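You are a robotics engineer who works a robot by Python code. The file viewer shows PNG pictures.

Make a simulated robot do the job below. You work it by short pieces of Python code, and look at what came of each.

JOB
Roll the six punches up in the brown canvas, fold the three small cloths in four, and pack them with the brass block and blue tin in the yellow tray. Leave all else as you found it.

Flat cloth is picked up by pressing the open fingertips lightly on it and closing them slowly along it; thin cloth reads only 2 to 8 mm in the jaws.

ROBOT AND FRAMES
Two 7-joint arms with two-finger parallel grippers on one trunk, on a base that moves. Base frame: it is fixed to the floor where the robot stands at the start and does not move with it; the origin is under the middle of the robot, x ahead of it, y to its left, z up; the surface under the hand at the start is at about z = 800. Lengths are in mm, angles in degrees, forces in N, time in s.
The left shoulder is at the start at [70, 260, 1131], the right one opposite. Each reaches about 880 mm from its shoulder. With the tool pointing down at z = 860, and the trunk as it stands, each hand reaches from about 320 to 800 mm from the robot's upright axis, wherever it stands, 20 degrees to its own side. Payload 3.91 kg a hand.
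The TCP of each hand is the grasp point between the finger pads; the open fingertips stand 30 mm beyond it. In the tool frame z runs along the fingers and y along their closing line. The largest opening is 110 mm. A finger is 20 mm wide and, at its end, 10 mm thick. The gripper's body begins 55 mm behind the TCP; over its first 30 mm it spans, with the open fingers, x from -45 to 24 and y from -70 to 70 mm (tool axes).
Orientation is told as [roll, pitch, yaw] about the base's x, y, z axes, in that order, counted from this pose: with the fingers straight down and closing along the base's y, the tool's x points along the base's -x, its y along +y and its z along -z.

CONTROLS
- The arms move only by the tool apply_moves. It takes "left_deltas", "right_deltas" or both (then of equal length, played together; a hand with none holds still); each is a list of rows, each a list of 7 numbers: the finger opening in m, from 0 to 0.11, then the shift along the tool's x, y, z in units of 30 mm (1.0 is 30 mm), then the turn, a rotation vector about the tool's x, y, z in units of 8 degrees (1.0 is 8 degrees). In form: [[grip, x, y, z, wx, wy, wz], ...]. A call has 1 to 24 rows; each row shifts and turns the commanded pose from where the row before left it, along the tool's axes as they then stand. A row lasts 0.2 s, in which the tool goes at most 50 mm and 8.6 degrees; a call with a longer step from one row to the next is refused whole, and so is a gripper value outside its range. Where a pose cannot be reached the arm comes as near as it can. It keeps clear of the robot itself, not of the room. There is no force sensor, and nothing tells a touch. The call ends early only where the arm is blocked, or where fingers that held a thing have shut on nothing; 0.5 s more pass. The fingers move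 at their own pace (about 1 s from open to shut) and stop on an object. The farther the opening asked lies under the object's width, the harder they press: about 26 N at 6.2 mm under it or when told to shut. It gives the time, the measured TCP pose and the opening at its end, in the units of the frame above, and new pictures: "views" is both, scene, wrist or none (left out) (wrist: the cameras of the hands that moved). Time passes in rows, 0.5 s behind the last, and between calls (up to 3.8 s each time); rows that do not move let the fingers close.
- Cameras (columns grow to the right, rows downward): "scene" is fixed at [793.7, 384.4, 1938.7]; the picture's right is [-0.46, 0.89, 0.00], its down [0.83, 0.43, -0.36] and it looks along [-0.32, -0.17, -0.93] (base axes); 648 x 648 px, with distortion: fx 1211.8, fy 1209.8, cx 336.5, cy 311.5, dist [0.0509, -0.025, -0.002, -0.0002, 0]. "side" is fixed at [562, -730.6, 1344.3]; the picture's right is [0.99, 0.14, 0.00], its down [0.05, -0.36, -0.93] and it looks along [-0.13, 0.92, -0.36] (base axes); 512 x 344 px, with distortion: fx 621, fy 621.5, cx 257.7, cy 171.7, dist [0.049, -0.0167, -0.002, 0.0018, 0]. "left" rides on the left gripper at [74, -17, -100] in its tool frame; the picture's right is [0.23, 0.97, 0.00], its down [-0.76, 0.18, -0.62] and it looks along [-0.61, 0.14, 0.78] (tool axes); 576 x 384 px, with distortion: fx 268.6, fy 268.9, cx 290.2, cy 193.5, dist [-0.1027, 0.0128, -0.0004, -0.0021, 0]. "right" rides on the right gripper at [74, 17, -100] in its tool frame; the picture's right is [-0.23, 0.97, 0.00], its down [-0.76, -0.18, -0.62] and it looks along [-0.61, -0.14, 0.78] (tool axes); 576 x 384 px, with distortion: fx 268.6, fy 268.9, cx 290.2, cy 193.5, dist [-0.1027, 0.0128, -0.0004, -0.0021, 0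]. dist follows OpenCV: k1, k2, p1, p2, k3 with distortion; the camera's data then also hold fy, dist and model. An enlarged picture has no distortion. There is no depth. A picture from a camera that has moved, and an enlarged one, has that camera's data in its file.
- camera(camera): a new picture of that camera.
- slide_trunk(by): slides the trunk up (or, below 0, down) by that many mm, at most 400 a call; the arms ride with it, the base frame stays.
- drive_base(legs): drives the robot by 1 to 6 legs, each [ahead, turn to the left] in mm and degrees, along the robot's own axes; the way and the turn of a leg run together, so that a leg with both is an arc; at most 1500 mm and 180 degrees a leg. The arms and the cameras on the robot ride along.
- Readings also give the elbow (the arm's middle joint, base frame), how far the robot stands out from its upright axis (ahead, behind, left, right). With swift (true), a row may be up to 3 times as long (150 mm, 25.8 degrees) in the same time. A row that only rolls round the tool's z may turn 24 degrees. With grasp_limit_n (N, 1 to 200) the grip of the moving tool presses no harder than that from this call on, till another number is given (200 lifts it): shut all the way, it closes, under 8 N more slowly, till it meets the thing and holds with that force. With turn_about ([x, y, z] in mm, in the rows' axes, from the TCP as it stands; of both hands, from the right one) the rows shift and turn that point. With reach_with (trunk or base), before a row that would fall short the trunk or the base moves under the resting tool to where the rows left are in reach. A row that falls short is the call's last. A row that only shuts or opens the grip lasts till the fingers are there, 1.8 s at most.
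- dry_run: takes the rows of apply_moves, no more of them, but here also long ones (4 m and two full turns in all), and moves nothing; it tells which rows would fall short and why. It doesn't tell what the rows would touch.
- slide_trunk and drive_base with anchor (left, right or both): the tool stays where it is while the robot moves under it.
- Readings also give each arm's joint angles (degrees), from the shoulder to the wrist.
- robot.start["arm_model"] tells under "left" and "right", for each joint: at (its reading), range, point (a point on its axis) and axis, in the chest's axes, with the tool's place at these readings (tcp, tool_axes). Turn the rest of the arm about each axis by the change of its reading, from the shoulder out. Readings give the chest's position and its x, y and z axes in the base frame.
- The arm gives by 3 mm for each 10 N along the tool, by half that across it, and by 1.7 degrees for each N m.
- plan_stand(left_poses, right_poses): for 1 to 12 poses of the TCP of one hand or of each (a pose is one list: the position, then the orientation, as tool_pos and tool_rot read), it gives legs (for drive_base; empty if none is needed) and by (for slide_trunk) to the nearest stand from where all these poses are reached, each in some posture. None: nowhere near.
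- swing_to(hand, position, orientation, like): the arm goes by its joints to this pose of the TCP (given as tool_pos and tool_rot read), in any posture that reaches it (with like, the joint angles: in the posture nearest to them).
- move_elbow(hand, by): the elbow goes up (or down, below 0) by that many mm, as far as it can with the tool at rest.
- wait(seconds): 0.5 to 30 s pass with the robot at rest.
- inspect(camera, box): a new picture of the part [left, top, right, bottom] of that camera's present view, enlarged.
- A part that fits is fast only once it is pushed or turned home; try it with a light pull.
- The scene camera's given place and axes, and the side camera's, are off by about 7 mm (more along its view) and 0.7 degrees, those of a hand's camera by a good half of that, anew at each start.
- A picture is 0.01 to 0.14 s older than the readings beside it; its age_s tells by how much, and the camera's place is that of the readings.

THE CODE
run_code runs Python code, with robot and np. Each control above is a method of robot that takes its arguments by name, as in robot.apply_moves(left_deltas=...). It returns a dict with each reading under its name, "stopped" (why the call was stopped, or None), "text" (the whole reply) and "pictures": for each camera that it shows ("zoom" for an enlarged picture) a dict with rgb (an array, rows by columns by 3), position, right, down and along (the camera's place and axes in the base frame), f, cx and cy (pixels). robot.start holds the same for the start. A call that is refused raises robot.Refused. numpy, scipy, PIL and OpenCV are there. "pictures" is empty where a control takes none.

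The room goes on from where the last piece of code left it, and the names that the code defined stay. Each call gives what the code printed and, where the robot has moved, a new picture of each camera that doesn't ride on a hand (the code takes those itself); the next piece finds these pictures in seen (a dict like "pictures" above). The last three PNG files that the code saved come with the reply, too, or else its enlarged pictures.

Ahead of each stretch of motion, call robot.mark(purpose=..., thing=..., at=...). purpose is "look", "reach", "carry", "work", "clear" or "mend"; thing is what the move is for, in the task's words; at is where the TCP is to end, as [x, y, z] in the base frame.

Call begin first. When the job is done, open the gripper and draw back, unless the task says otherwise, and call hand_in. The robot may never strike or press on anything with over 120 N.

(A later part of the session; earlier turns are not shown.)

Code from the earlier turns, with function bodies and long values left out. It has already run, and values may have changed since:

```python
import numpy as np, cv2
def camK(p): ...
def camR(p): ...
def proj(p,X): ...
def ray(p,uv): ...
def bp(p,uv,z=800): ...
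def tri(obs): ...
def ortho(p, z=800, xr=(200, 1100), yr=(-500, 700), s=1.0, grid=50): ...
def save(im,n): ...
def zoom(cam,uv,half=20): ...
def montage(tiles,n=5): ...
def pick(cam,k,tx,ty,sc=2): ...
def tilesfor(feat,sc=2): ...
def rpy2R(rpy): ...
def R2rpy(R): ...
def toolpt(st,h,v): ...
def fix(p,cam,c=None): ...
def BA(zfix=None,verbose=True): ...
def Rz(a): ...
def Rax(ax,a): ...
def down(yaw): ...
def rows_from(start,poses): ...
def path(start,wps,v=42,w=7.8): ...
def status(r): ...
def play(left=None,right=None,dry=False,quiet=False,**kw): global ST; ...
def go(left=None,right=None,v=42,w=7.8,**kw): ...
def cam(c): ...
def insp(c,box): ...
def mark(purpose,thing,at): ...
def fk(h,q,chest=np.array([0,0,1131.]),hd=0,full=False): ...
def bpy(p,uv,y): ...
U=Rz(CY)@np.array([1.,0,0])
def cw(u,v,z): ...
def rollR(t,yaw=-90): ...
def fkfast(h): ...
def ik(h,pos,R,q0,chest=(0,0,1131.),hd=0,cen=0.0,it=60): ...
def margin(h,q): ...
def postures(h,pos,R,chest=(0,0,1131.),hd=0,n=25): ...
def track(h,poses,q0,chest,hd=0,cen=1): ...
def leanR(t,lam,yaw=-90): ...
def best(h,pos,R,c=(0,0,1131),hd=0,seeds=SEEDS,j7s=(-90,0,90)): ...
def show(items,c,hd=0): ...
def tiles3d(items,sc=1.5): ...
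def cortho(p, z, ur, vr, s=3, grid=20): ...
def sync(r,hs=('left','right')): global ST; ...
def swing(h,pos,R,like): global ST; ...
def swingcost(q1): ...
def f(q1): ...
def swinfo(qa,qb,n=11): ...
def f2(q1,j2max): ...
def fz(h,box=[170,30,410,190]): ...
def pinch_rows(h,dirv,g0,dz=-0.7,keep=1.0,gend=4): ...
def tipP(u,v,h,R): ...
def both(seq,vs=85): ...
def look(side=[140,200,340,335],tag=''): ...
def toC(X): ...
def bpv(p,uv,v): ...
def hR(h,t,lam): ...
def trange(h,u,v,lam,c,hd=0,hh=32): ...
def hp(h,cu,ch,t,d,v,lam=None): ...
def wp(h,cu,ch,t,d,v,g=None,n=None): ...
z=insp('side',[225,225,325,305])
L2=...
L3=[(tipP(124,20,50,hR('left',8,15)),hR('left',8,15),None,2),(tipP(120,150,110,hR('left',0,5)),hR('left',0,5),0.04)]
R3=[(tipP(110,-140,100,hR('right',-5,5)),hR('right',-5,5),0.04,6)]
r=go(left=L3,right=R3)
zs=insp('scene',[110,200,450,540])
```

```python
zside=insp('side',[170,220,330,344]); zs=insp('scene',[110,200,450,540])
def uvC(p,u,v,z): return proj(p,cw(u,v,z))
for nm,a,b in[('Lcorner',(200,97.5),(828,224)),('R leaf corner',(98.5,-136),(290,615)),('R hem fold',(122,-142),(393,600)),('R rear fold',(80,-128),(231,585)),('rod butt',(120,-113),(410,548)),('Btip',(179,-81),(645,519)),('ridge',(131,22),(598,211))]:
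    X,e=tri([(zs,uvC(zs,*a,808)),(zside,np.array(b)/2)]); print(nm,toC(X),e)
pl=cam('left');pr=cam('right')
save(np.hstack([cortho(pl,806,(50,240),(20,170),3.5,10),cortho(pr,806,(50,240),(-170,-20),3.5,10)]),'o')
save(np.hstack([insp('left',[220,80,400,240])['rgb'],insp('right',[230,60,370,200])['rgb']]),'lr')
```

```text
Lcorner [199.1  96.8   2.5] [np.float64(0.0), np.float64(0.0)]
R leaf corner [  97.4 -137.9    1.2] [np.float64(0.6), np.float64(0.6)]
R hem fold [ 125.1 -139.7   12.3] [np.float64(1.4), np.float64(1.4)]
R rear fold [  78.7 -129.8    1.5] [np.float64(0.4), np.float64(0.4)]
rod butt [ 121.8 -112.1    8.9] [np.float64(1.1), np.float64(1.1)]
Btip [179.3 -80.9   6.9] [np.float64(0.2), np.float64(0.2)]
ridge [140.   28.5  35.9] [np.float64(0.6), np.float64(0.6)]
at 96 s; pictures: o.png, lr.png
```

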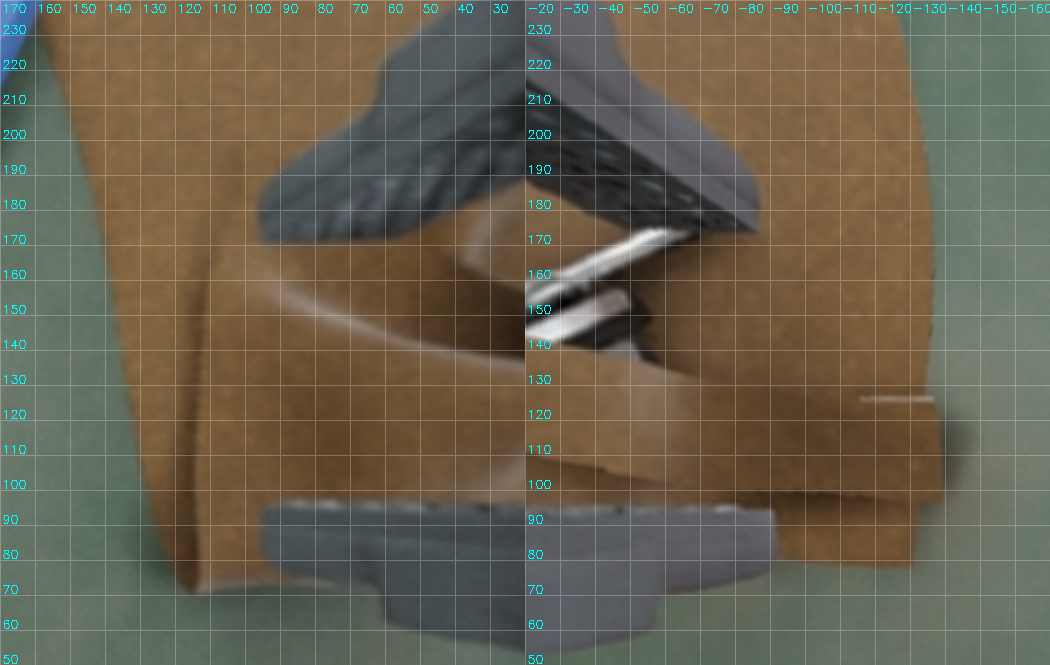

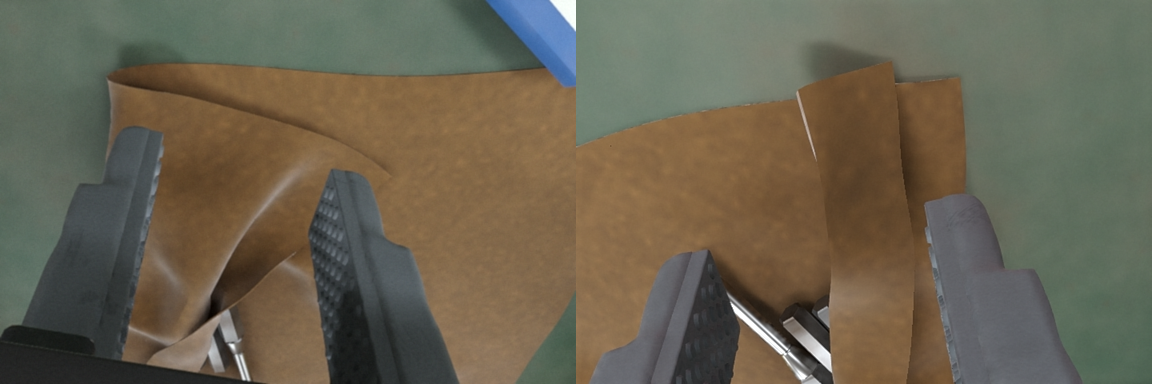

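```python
def match(pa,uva,pb,poly):
    poly=np.array(poly,float); dense=np.vstack([np.linspace(a,b,30) for a,b in zip(poly[:-1],poly[1:])])
    rs=[tri([(pa,uva),(pb,q)]) for q in dense]; i=np.argmin([r[1][0] for r in rs]); return rs[i]
poly=np.array([(575,214),(598,211),(625,215),(650,228),(700,250),(750,256),(790,245),(828,224)])/2
for a in[(131,22),(138,28),(145,33),(160,47),(170,54),(185,75)]:
    X,e=match(zs,uvC(zs,*a,808),zside,poly); print(a,toC(X),e)
print([toC(np.array([x,y,801])) for x,y in[(316,582),(264,0)]])
```

```text
(131, 22) [139.2  28.4  35.4] [np.float64(0.0), np.float64(0.0)]
(138, 28) [145.3  33.6  32.7] [np.float64(0.0), np.float64(0.0)]
(145, 33) [151.   37.6  28.5] [np.float64(0.0), np.float64(0.0)]
(160, 47) [162.7  49.   16.8] [np.float64(0.1), np.float64(0.1)]
(170, 54) [171.3  55.   11.7] [np.float64(0.0), np.float64(0.0)]
(185, 75) [184.1  74.4   3.1] [np.float64(0.0), np.float64(0.0)]
[array([-3.300e+01,  4.279e+02, -3.000e-01]), array([ -28. , -156.4,   -0.3])]
at 96 s; pictures: none, as the robot has not moved
```

```python
def tw(h,u,v,hh,t=0,lam=0,g=None,n=None,dy=0):
    R=Rz(dy)@hR(h,t,lam); p=tipP(u,v,hh,R); return (p,R,g) if n is None else (p,R,g,n)
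La=[tw('left',140,36,60,0,5,0.04),tw('left',140,31,21,0,5,0.04,3)]
Lb=[tw('left',125,29,62,0,5,None,2),tw('left',88,25,82,-8,8,None,2),tw('left',45,20,66,-16,10,None,2),tw('left',15,16,32,-22,12,None,2),tw('left',0,14,9,-25,12,None,2)]
r=go(left=La+Lb,dry=True)
mark('mend','brown canvas',La[-1][0])
r=go(left=La,quiet=True)
r=go(left=[(None,None,0.0)])
look([170,220,330,344])
```

```text
left hand would fall short: row 13, 14, 15, 16 (row 13: joint 3, 4 at its end (1 is at the shoulder); short by 16.0 mm and 3.0 degrees; the last pose is in reach with the trunk moved by 50.0 mm; with reach_with the robot looks for a place from which the rows are in reach)
left [449.2, 172.8, 851.9] [-0.1, -4.9, -95.5] gap 2.4 err [-0.5  0.1 -0.3] q [86.3, 21.6, -114.3, 115.1, -62.9, -13.3, 84.9]
right [399.0, 0.6, 931.1] [-4.9, -5.3, 84.7] gap 40.5 err [-1.1  0.1  0. ] q [98.3, 1.9, -111.9, 126.3, -66.3, -12.9, 127.0]
t 99.3 stopped None chest [35.7, 37.1, 1245.0]
at 100 s; pictures: scene, side, lr.png, s.png
```

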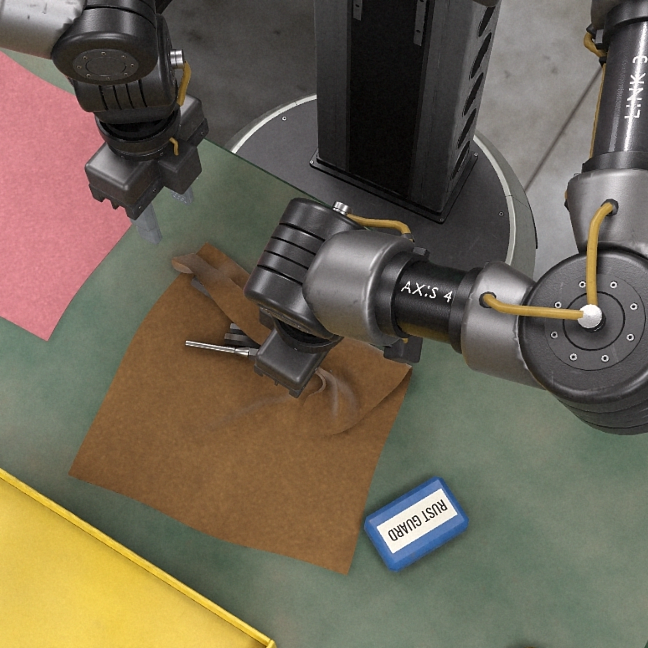

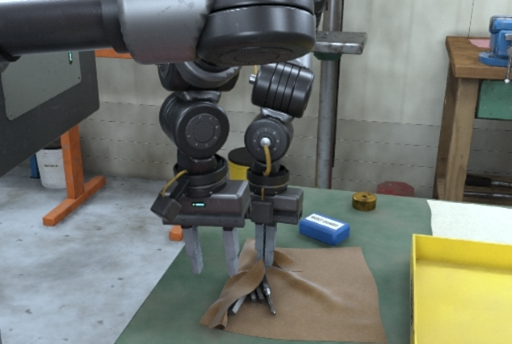

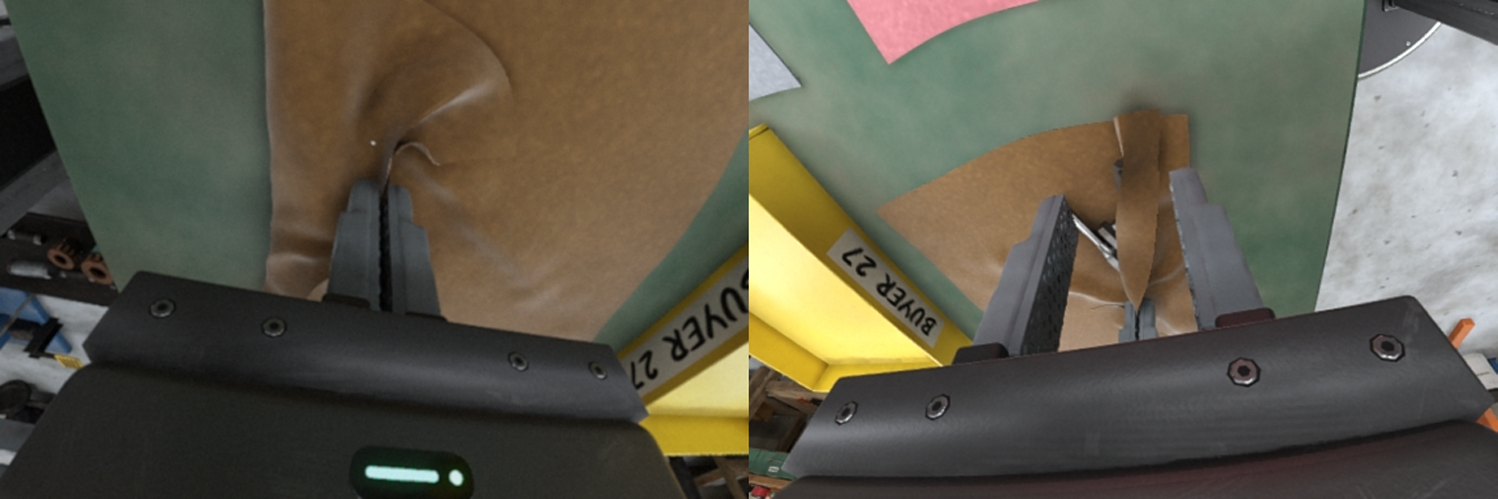

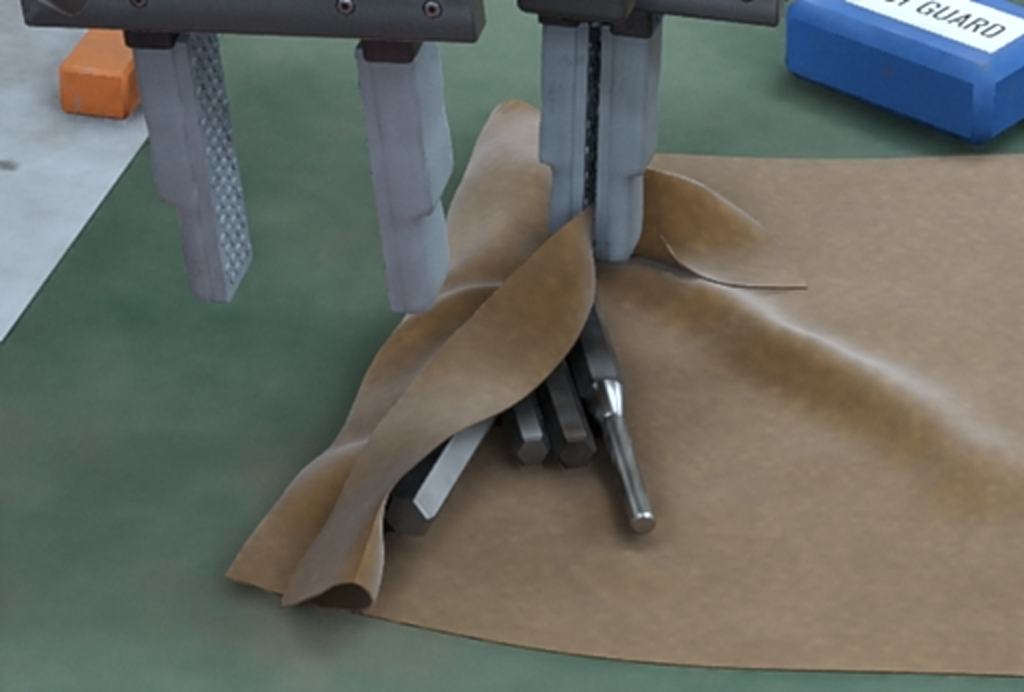

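```python
Lb=[tw('left',125,29,62,0,5,None,2),tw('left',88,24,82,0,8,None,2),tw('left',45,16,66,0,10,None,2),tw('left',15,10,32,0,10,None,2),tw('left',-2,6,12,0,10,None,2)]
r=go(left=Lb,dry=True)
if 'every row' in r['text']:
    mark('mend','brown canvas',Lb[-1][0])
    r=go(left=Lb)
    look([130,220,330,344])
    zs=insp('scene',[110,160,490,540]); save(cortho(zs,808,(-40,240),(-180,180),3,10),'o2')
```

```text
every row is in reach
left [305.4, 164.0, 843.5] [0.2, -9.9, -95.7] gap 2.4 err [-0.8 -0.3  0.7] q [78.4, 17.4, -117.7, 139.0, -66.5, -34.5, 109.2]
right [398.8, 0.3, 931.1] [-4.9, -5.3, 84.7] gap 40.5 err [-1.3 -0.2  0. ] q [98.4, 1.9, -111.9, 126.4, -66.3, -12.8, 127.0]
t 102.0 stopped None chest [35.4, 36.7, 1244.1]
at 102 s; pictures: scene, side, lr.png, s.png, o2.png
```

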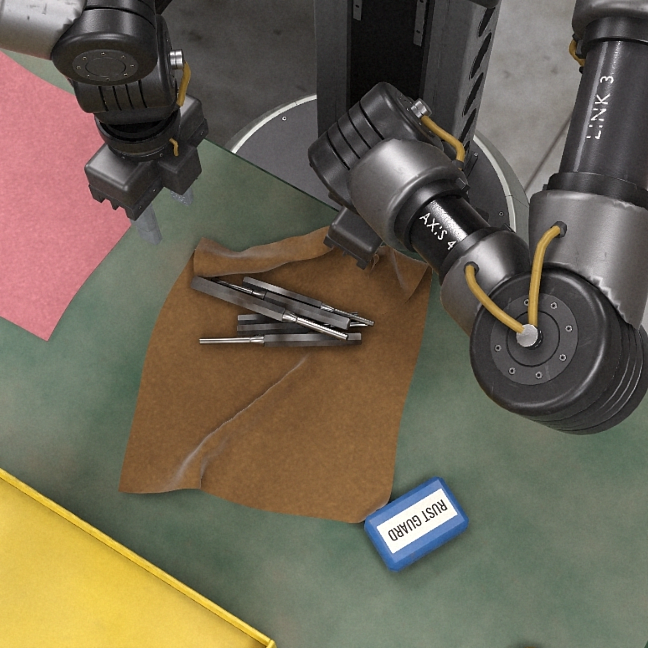

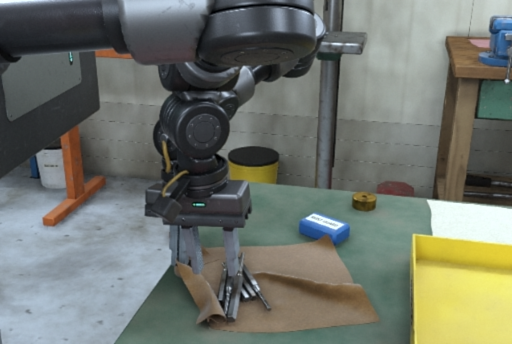

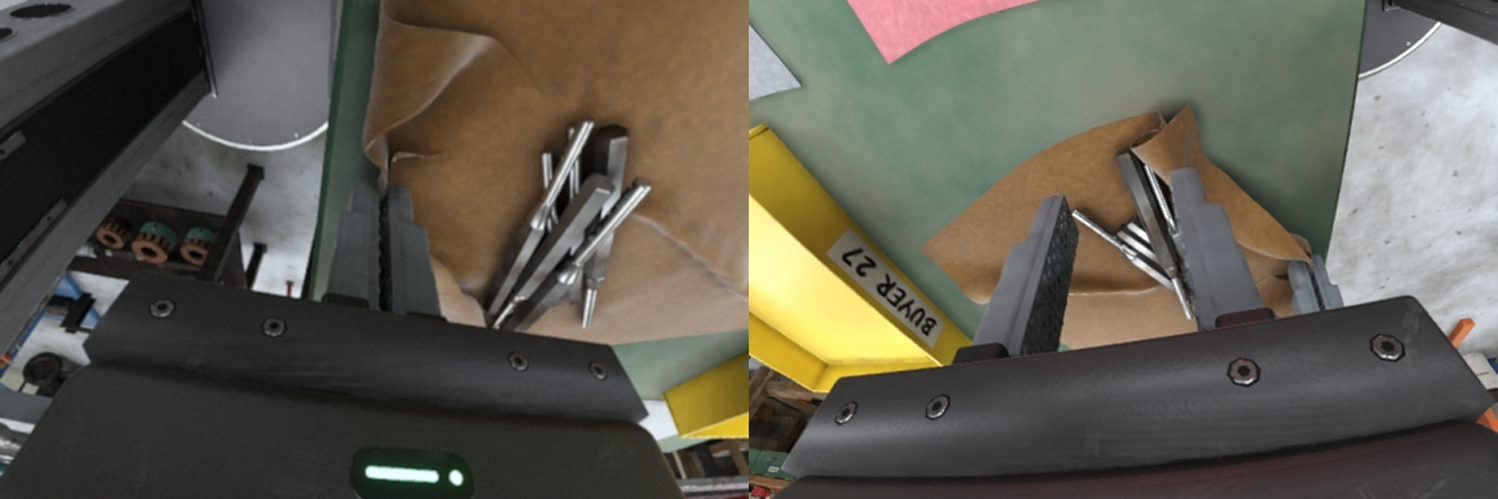

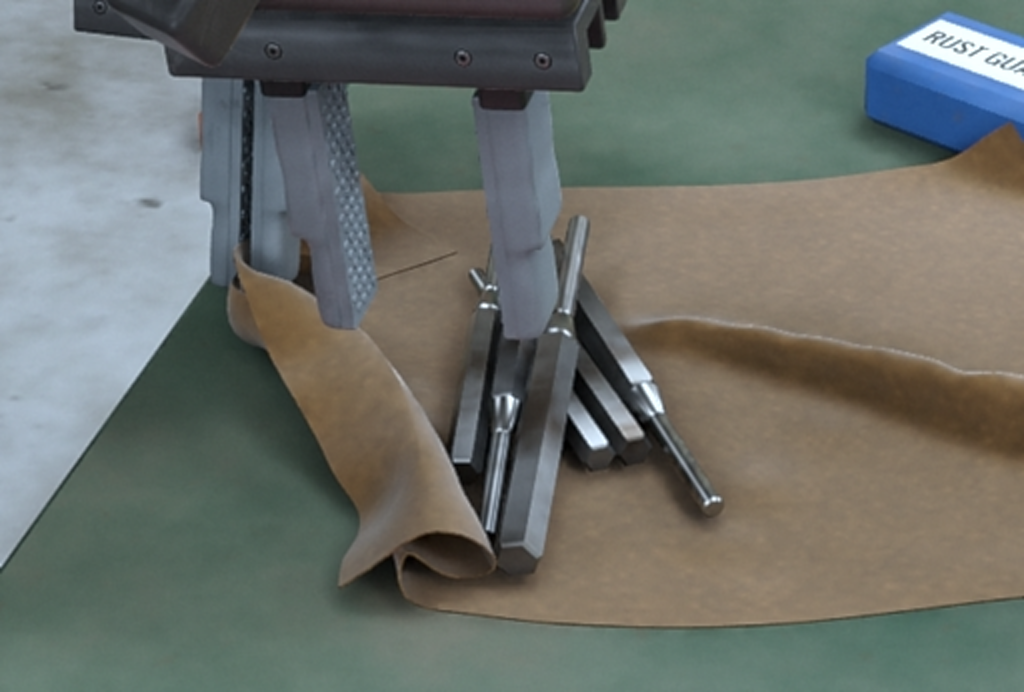

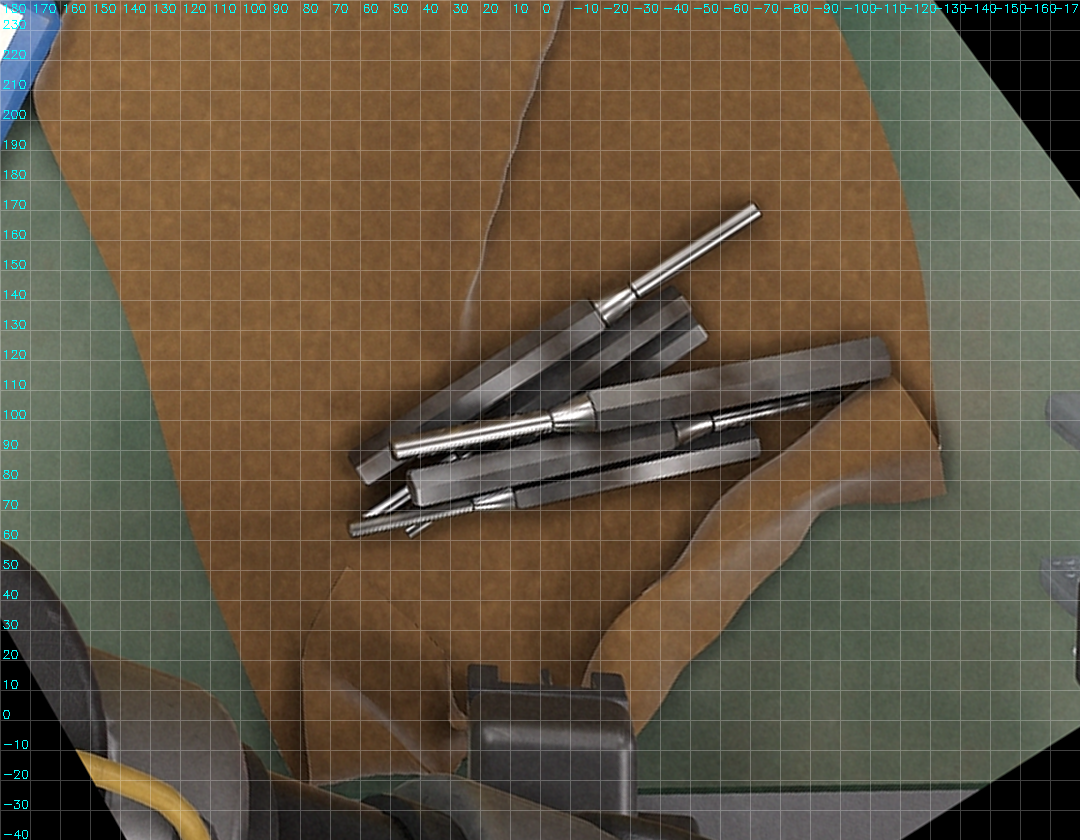

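```python
zs=insp('scene',[90,300,440,648]); save(cortho(zs,802,(100,390),(-170,220),3,10),'o2')
z=insp('side',[270,220,410,344]); save(cv2.resize(z['rgb'],None,fx=2,fy=2,interpolation=cv2.INTER_CUBIC),'s')
```

```text
at 102 s; pictures: o2.png, s.png
```

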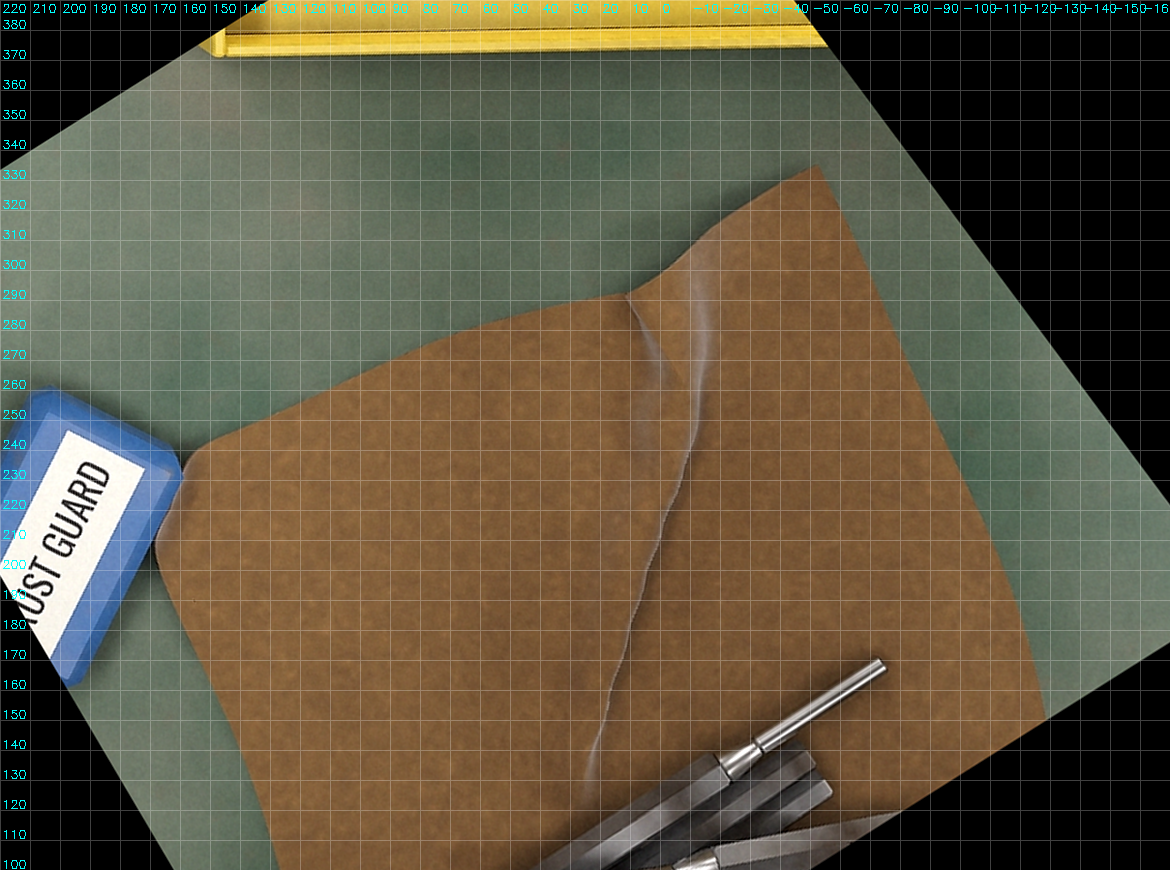

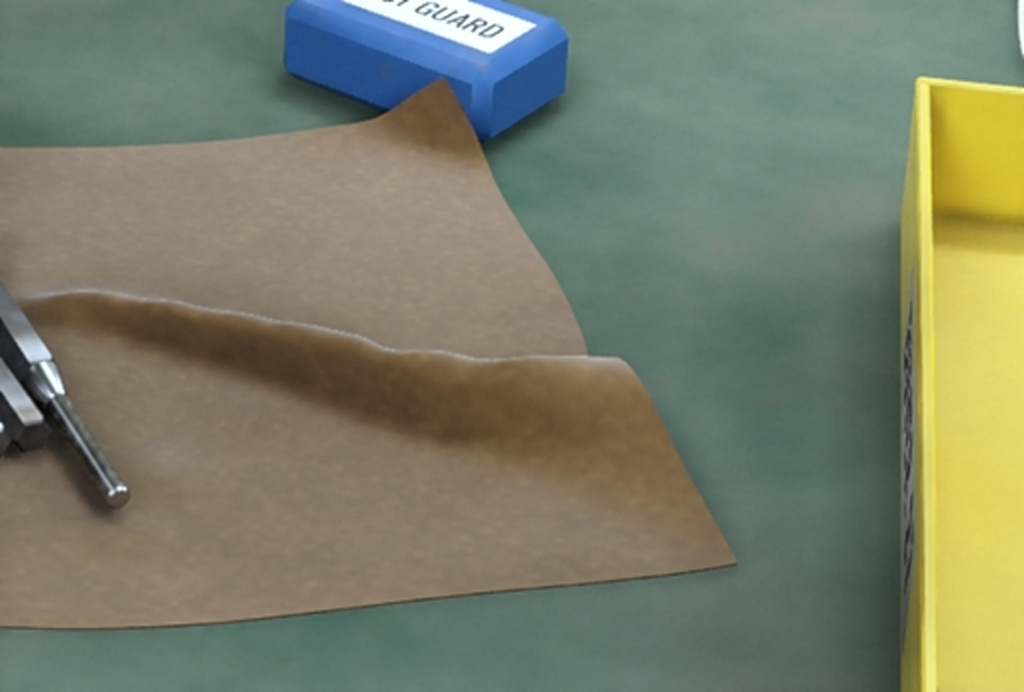

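```python
mark('mend','brown canvas',cw(229,118,831))
r=go(left=[(None,None,0.03)],quiet=True)
La=[tw('left',0,12,50,0,8,None,2),tw('left',150,90,75,0,0,0.032,None,12),tw('left',229,118,30,0,0,0.032,None,21),tw('left',229,118,4,0,0,None,2,21),tw('left',229,118,-1,0,0,None,2,21)]
Ra=[tw('right',230,-95,75,0,0,0.032,8,12),tw('right',305,-45,30,0,0,0.032,None,24),tw('right',305,-45,4,0,0,None,2,24),tw('right',305,-45,-1,0,0,None,2,24)]
Lb=[tw('left',275,105,8,0,0,None,4,10),tw('left',322,86,4,0,0,None,4,0)]
Rb=[tw('right',312,-88,8,0,0,None,4,10),tw('right',322,-121,4,0,0,None,4,0)]
r=go(left=La+Lb,right=Ra+Rb,dry=True)
if 'every row' in r['text']:
    r=go(left=La,right=Ra)
    save(np.hstack([fz('left'),fz('right')]),'lr')
```

```text
every row is in reach
left [545.4, 247.9, 831.3] [0.2, -0.2, -74.4] gap 30.6 err [-1.1 -0.1  1. ] q [88.1, 24.7, -119.8, 94.9, -59.5, -4.4, 85.1]
right [605.0, 77.4, 831.2] [0.0, -0.2, 108.0] gap 30.6 err [-1.3 -1.   0.9] q [84.4, -17.5, -125.0, 46.7, -60.8, 17.9, 52.6]
t 106.6 stopped None chest [34.6, 36.7, 1244.8]
at 107 s; pictures: scene, side, lr.png
```

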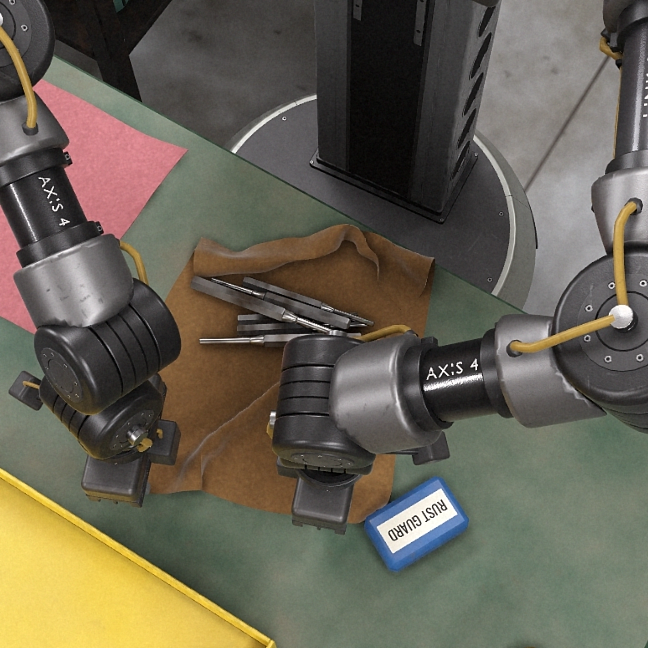

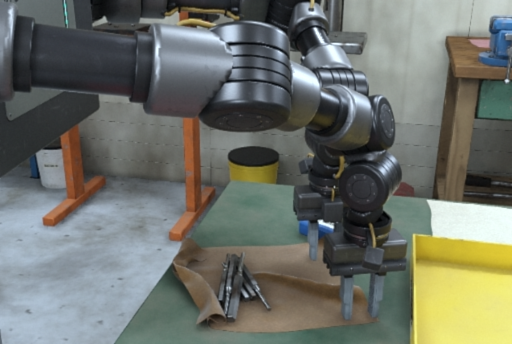

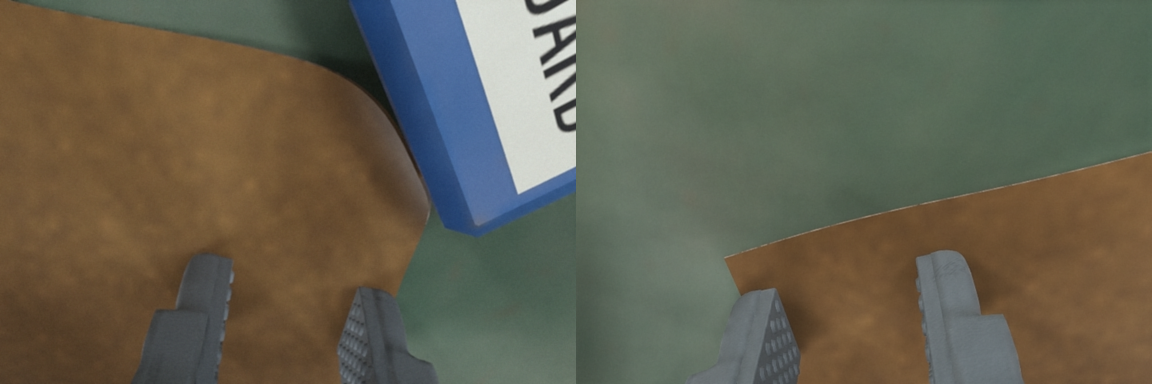

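```python
r=play(pinch_rows('left',U,31,keep=0),pinch_rows('right',U,31,keep=0))
print(r['left_finger_gap'],r['right_finger_gap'])
if min(r['left_finger_gap'],r['right_finger_gap'])>1:
    Lb=[tw('left',268,108,10,0,0,None,4,12),tw('left',322,86,5,0,0,None,5,0)]
    Rb=[tw('right',306,-86,10,0,0,None,4,12),tw('right',322,-119,5,0,0,None,5,0)]
    mark('mend','brown canvas',Lb[-1][0])
    r=go(left=Lb,right=Rb)
    look([130,220,410,344])
    save(cortho(cam('scene'),804,(-40,380),(-200,200),2.5,20),'o2')
```

```text
left [545.2, 247.7, 831.3] [0.4, -0.1, -74.6] gap 0.0 err [-1.3 -0.3  1.7] q [88.1, 24.6, -119.7, 95.0, -59.5, -4.7, 85.1]
right [604.5, 77.7, 831.3] [-0.2, 0.2, 107.9] gap 1.7 err [-1.8 -0.7  1.7] q [84.4, -17.6, -124.9, 46.8, -61.0, 17.5, 52.8]
t 114.4 stopped None chest [34.2, 36.7, 1244.8]
0.0 1.7
at 114 s; pictures: scene, side
```

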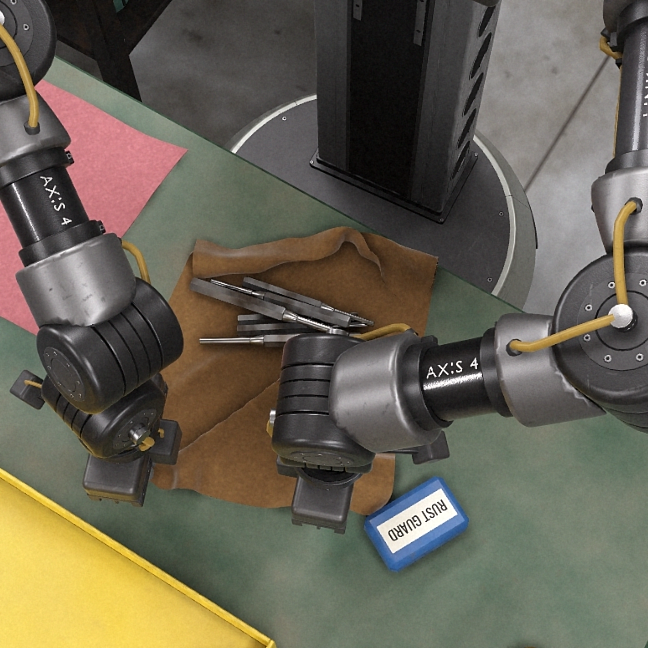

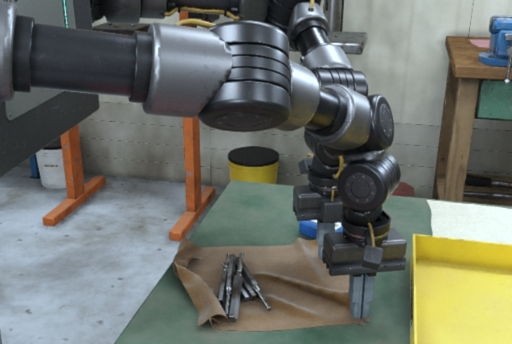

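```python
save(np.hstack([fz('left',[200,70,380,190]),fz('right',[200,70,380,190])]),'lr')
z=insp('side',[290,225,390,335]); save(cv2.resize(z['rgb'],None,fx=2,fy=2,interpolation=cv2.INTER_CUBIC),'s')
zs=insp('scene',[90,300,440,648]); save(cortho(zs,802,(100,390),(-170,220),3,10),'o2')
```

```text
at 114 s; pictures: lr.png, s.png, o2.png
```

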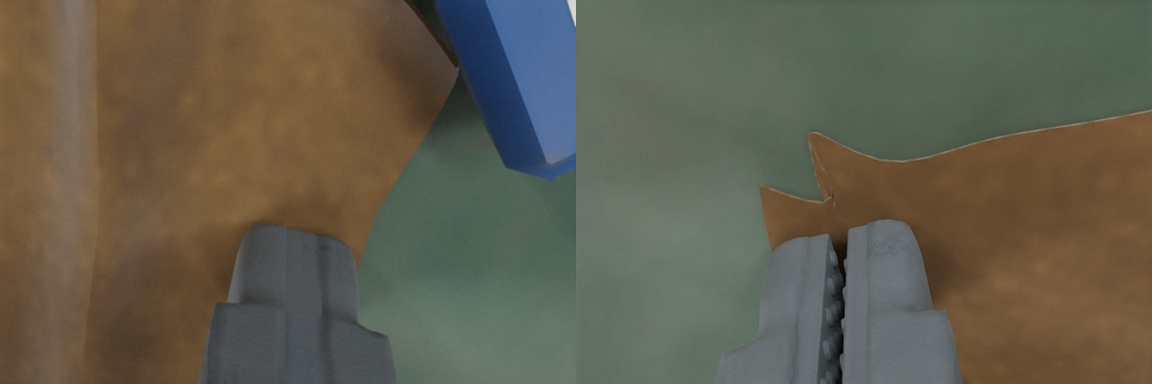

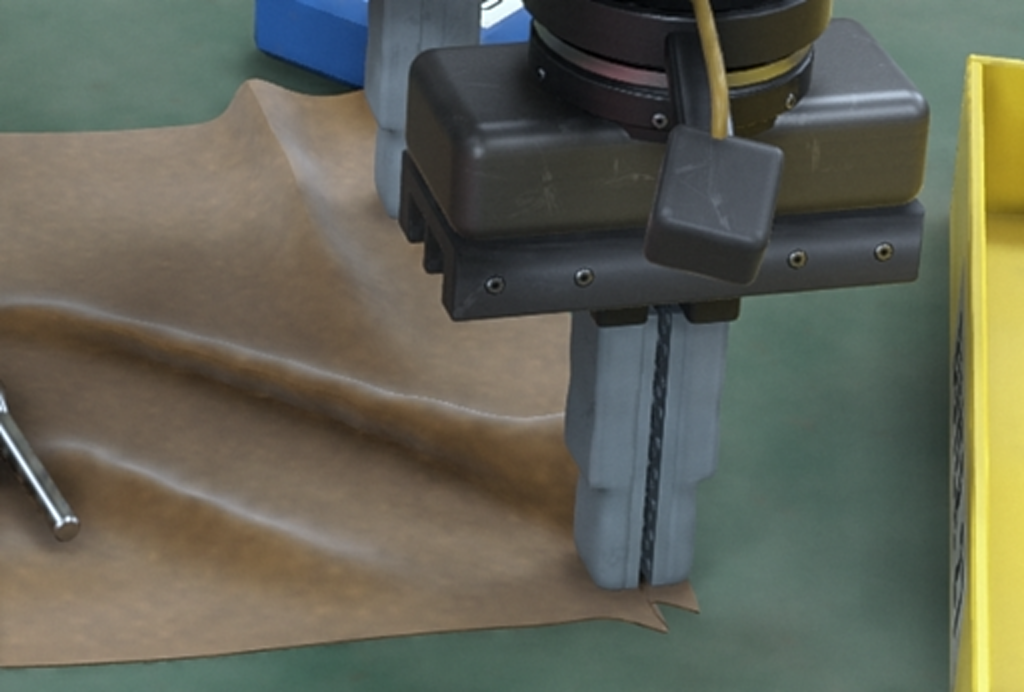

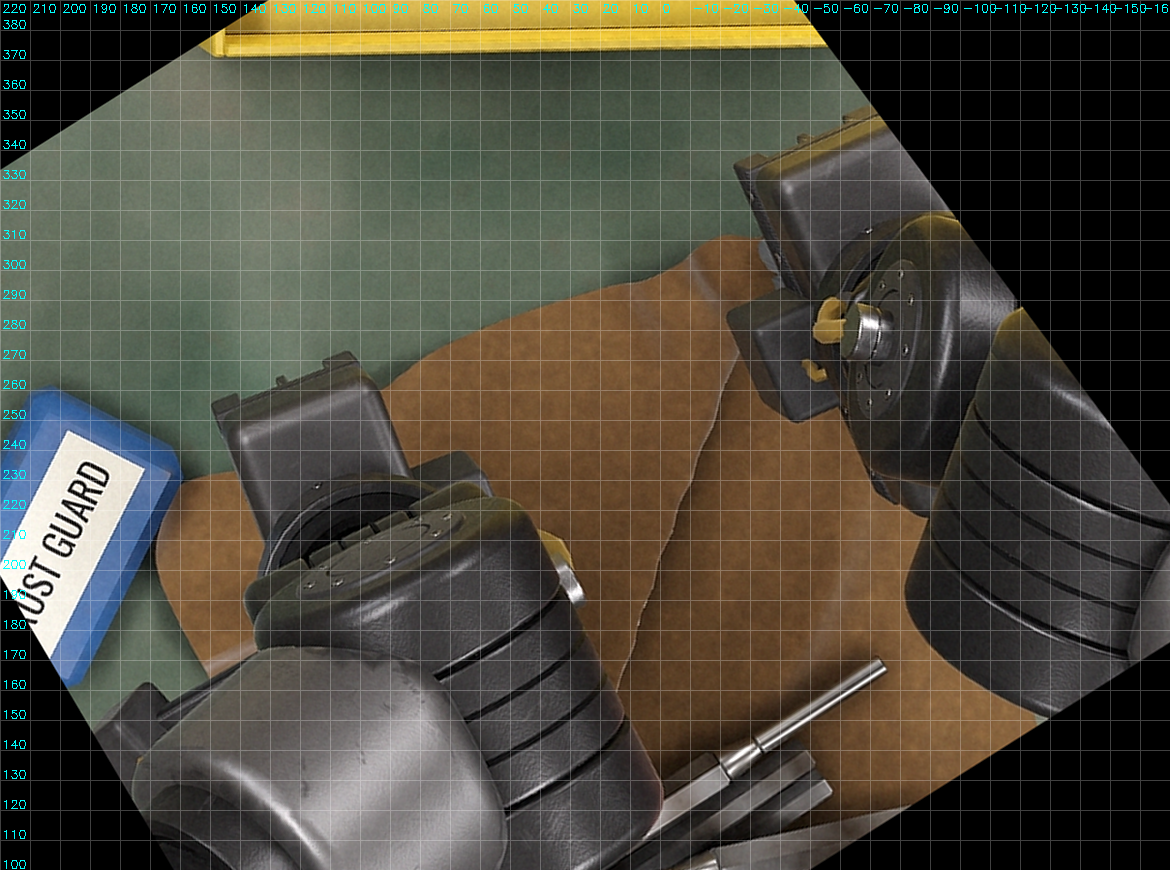

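```python
Lb=[tw('left',229,118,-2.8,0,0,None,1,21),tw('left',262,108,-2.8,0,0,None,5,14)]
Rb=[tw('right',305,-45,5,0,0,None,1,24),tw('right',308,-78,5,0,0,None,5,14)]
mark('mend','brown canvas',Lb[-1][0])
r=go(left=Lb,right=Rb)
save(np.hstack([fz('left'),fz('right')]),'lr')
```

```text
left [577.1, 234.4, 831.3] [0.1, 0.2, -81.6] gap 0.0 err [-1.3 -0.4  2.8] q [88.2, 20.3, -120.2, 86.1, -59.3, 0.2, 74.7]
right [603.9, 44.3, 837.4] [-0.1, 0.1, 98.1] gap 0.7 err [-2.1 -0.9  1.1] q [85.1, -10.6, -119.5, 55.2, -63.4, 11.7, 61.8]
t 116.2 stopped None chest [34.2, 36.9, 1244.8]
at 116 s; pictures: scene, side, lr.png
```

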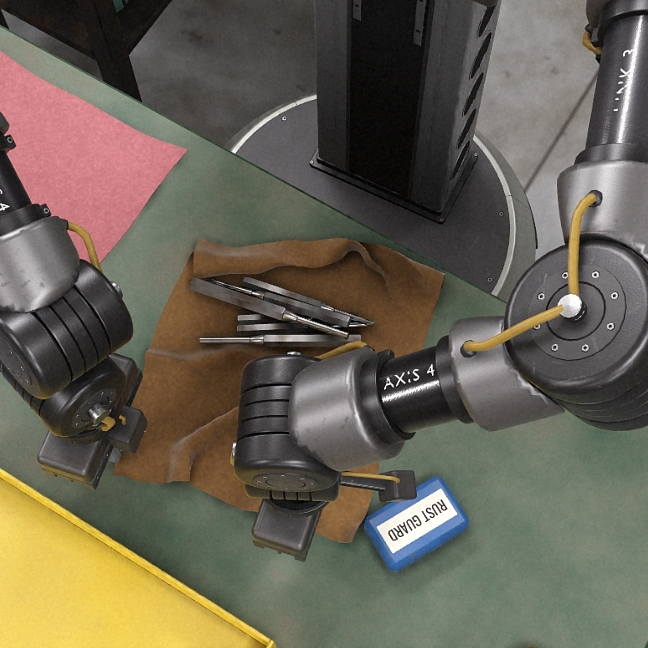

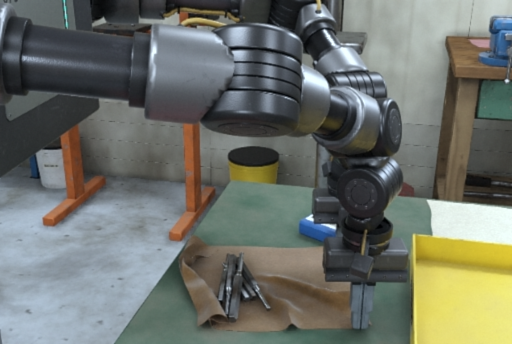

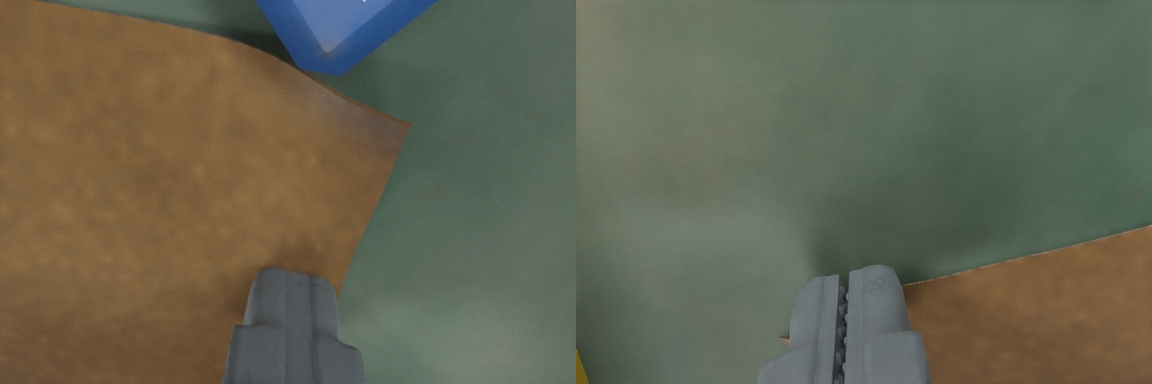

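```python
Lb=[tw('left',262,108,-2.8,0,0,None,1,14),tw('left',335,82,-2.8,0,0,None,8,0)]
Rb=[tw('right',308,-76,-2.8,0,0,None,1,14),tw('right',325,-126,-2.8,0,0,None,8,0)]
mark('mend','brown canvas',Lb[-1][0])
r=go(left=Lb,right=Rb)
look([130,220,410,344])
save(cortho(cam('scene'),804,(-40,380),(-200,200),2.5,20),'o2')
```

```text
left [646.5, 200.8, 831.3] [-0.1, 0.0, -95.5] gap 0.0 err [-2.  -1.   2.8] q [88.1, 8.5, -125.7, 63.3, -56.4, 13.7, 54.0]
right [615.6, -4.7, 831.1] [0.1, -0.6, 84.4] gap 0.7 err [-2.7 -0.5  2.6] q [83.8, -3.3, -115.6, 58.2, -64.6, 7.9, 70.2]
t 118.4 stopped None chest [33.8, 35.7, 1244.2]
at 118 s; pictures: scene, side, lr.png, s.png, o2.png
```

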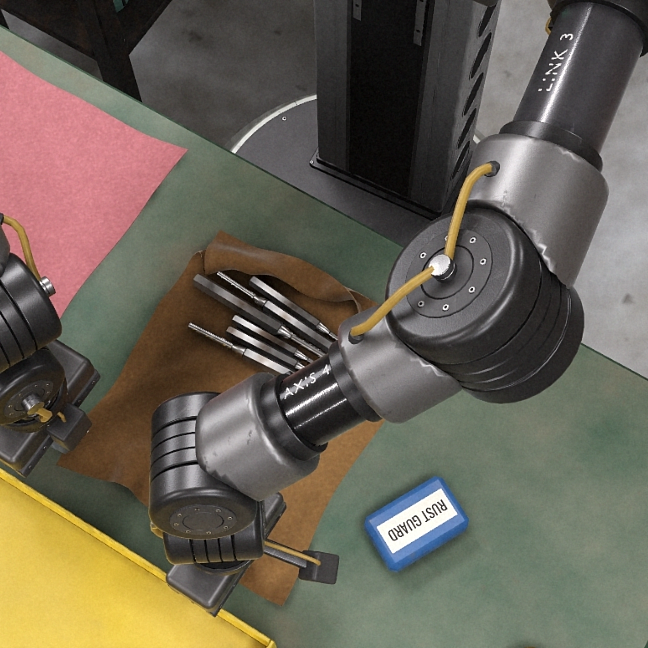

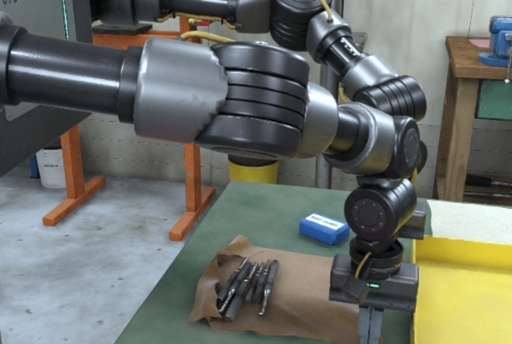

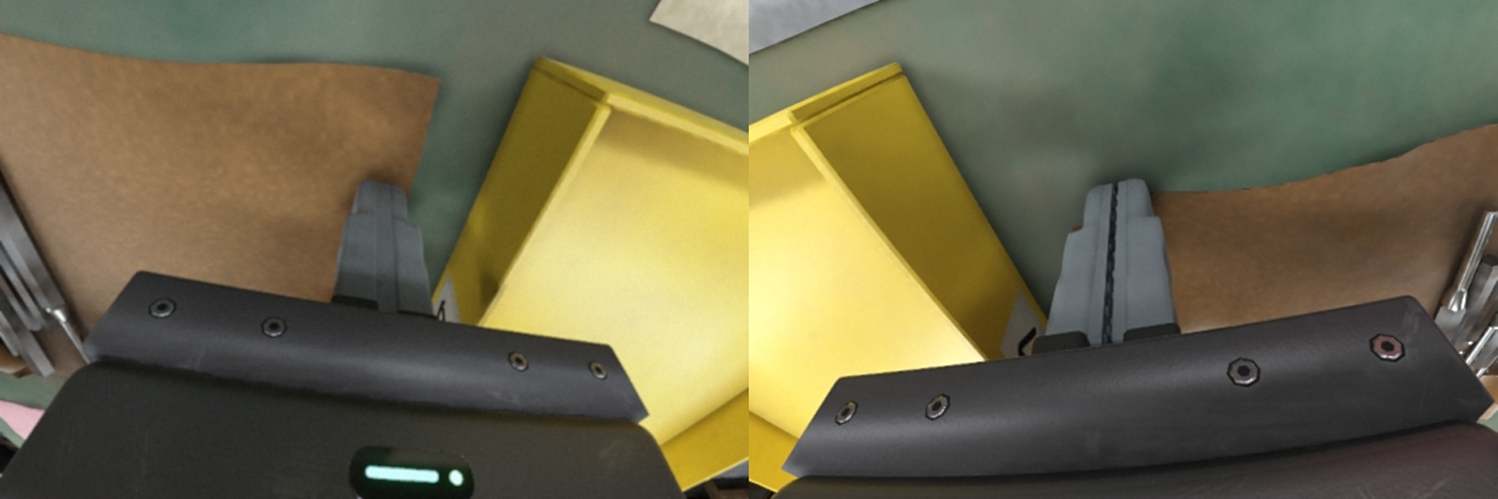

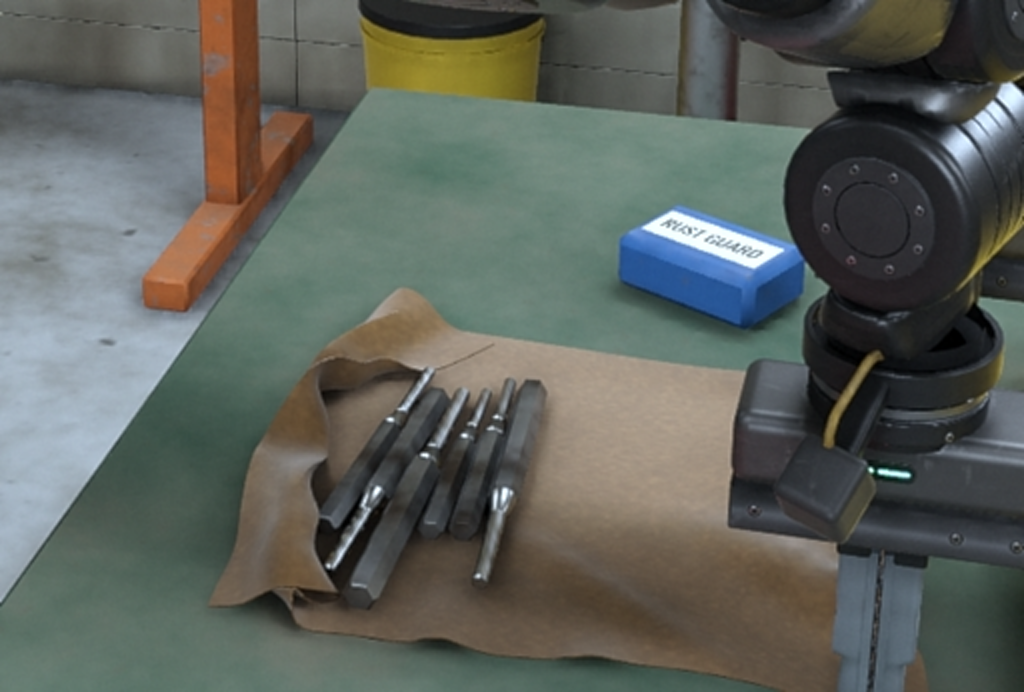

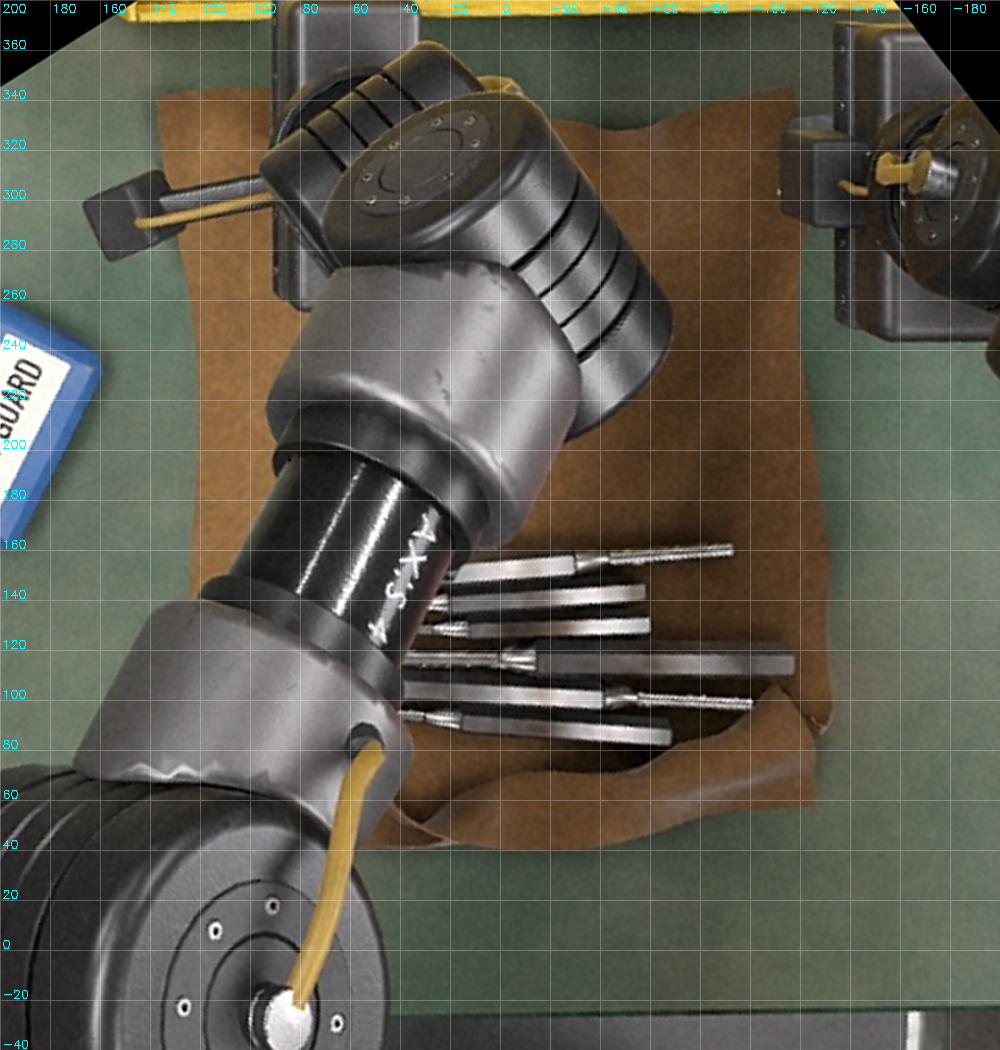

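```python
mark('mend','punches',cw(100,120,900))
r=go(right=[(None,None,0.014)],quiet=True)
La=[tw('left',330,84,25,0,0,0.012,2),tw('left',200,110,70,0,0,0.022),tw('left',100,135,70,0,0,0.022)]
Ra=[tw('right',322,-128,25,0,0,None,2),tw('right',200,-150,50,0,0,0.0),tw('right',116,-150,35,0,0,0.0)]
r=go(left=La,right=Ra)
look([150,220,330,344])
zs=insp('scene',[130,190,450,510]); save(cortho(zs,808,(20,200),(-150,150),4,10),'o2')
```

```text
left [419.3, 276.7, 900.7] [-0.2, 0.2, -95.4] gap 22.8 err [-0.5 -0.8 -0.6] q [97.7, 33.7, -122.0, 130.2, -64.4, -12.2, 86.5]
right [406.5, -8.6, 866.3] [-0.1, 0.0, 84.3] gap 0.0 err [-1.4 -0.9  0. ] q [87.1, 2.8, -112.0, 114.8, -71.0, -11.9, 116.3]
t 121.5 stopped None chest [35.9, 36.1, 1244.1]
at 121 s; pictures: scene, side, lr.png, s.png, o2.png
```

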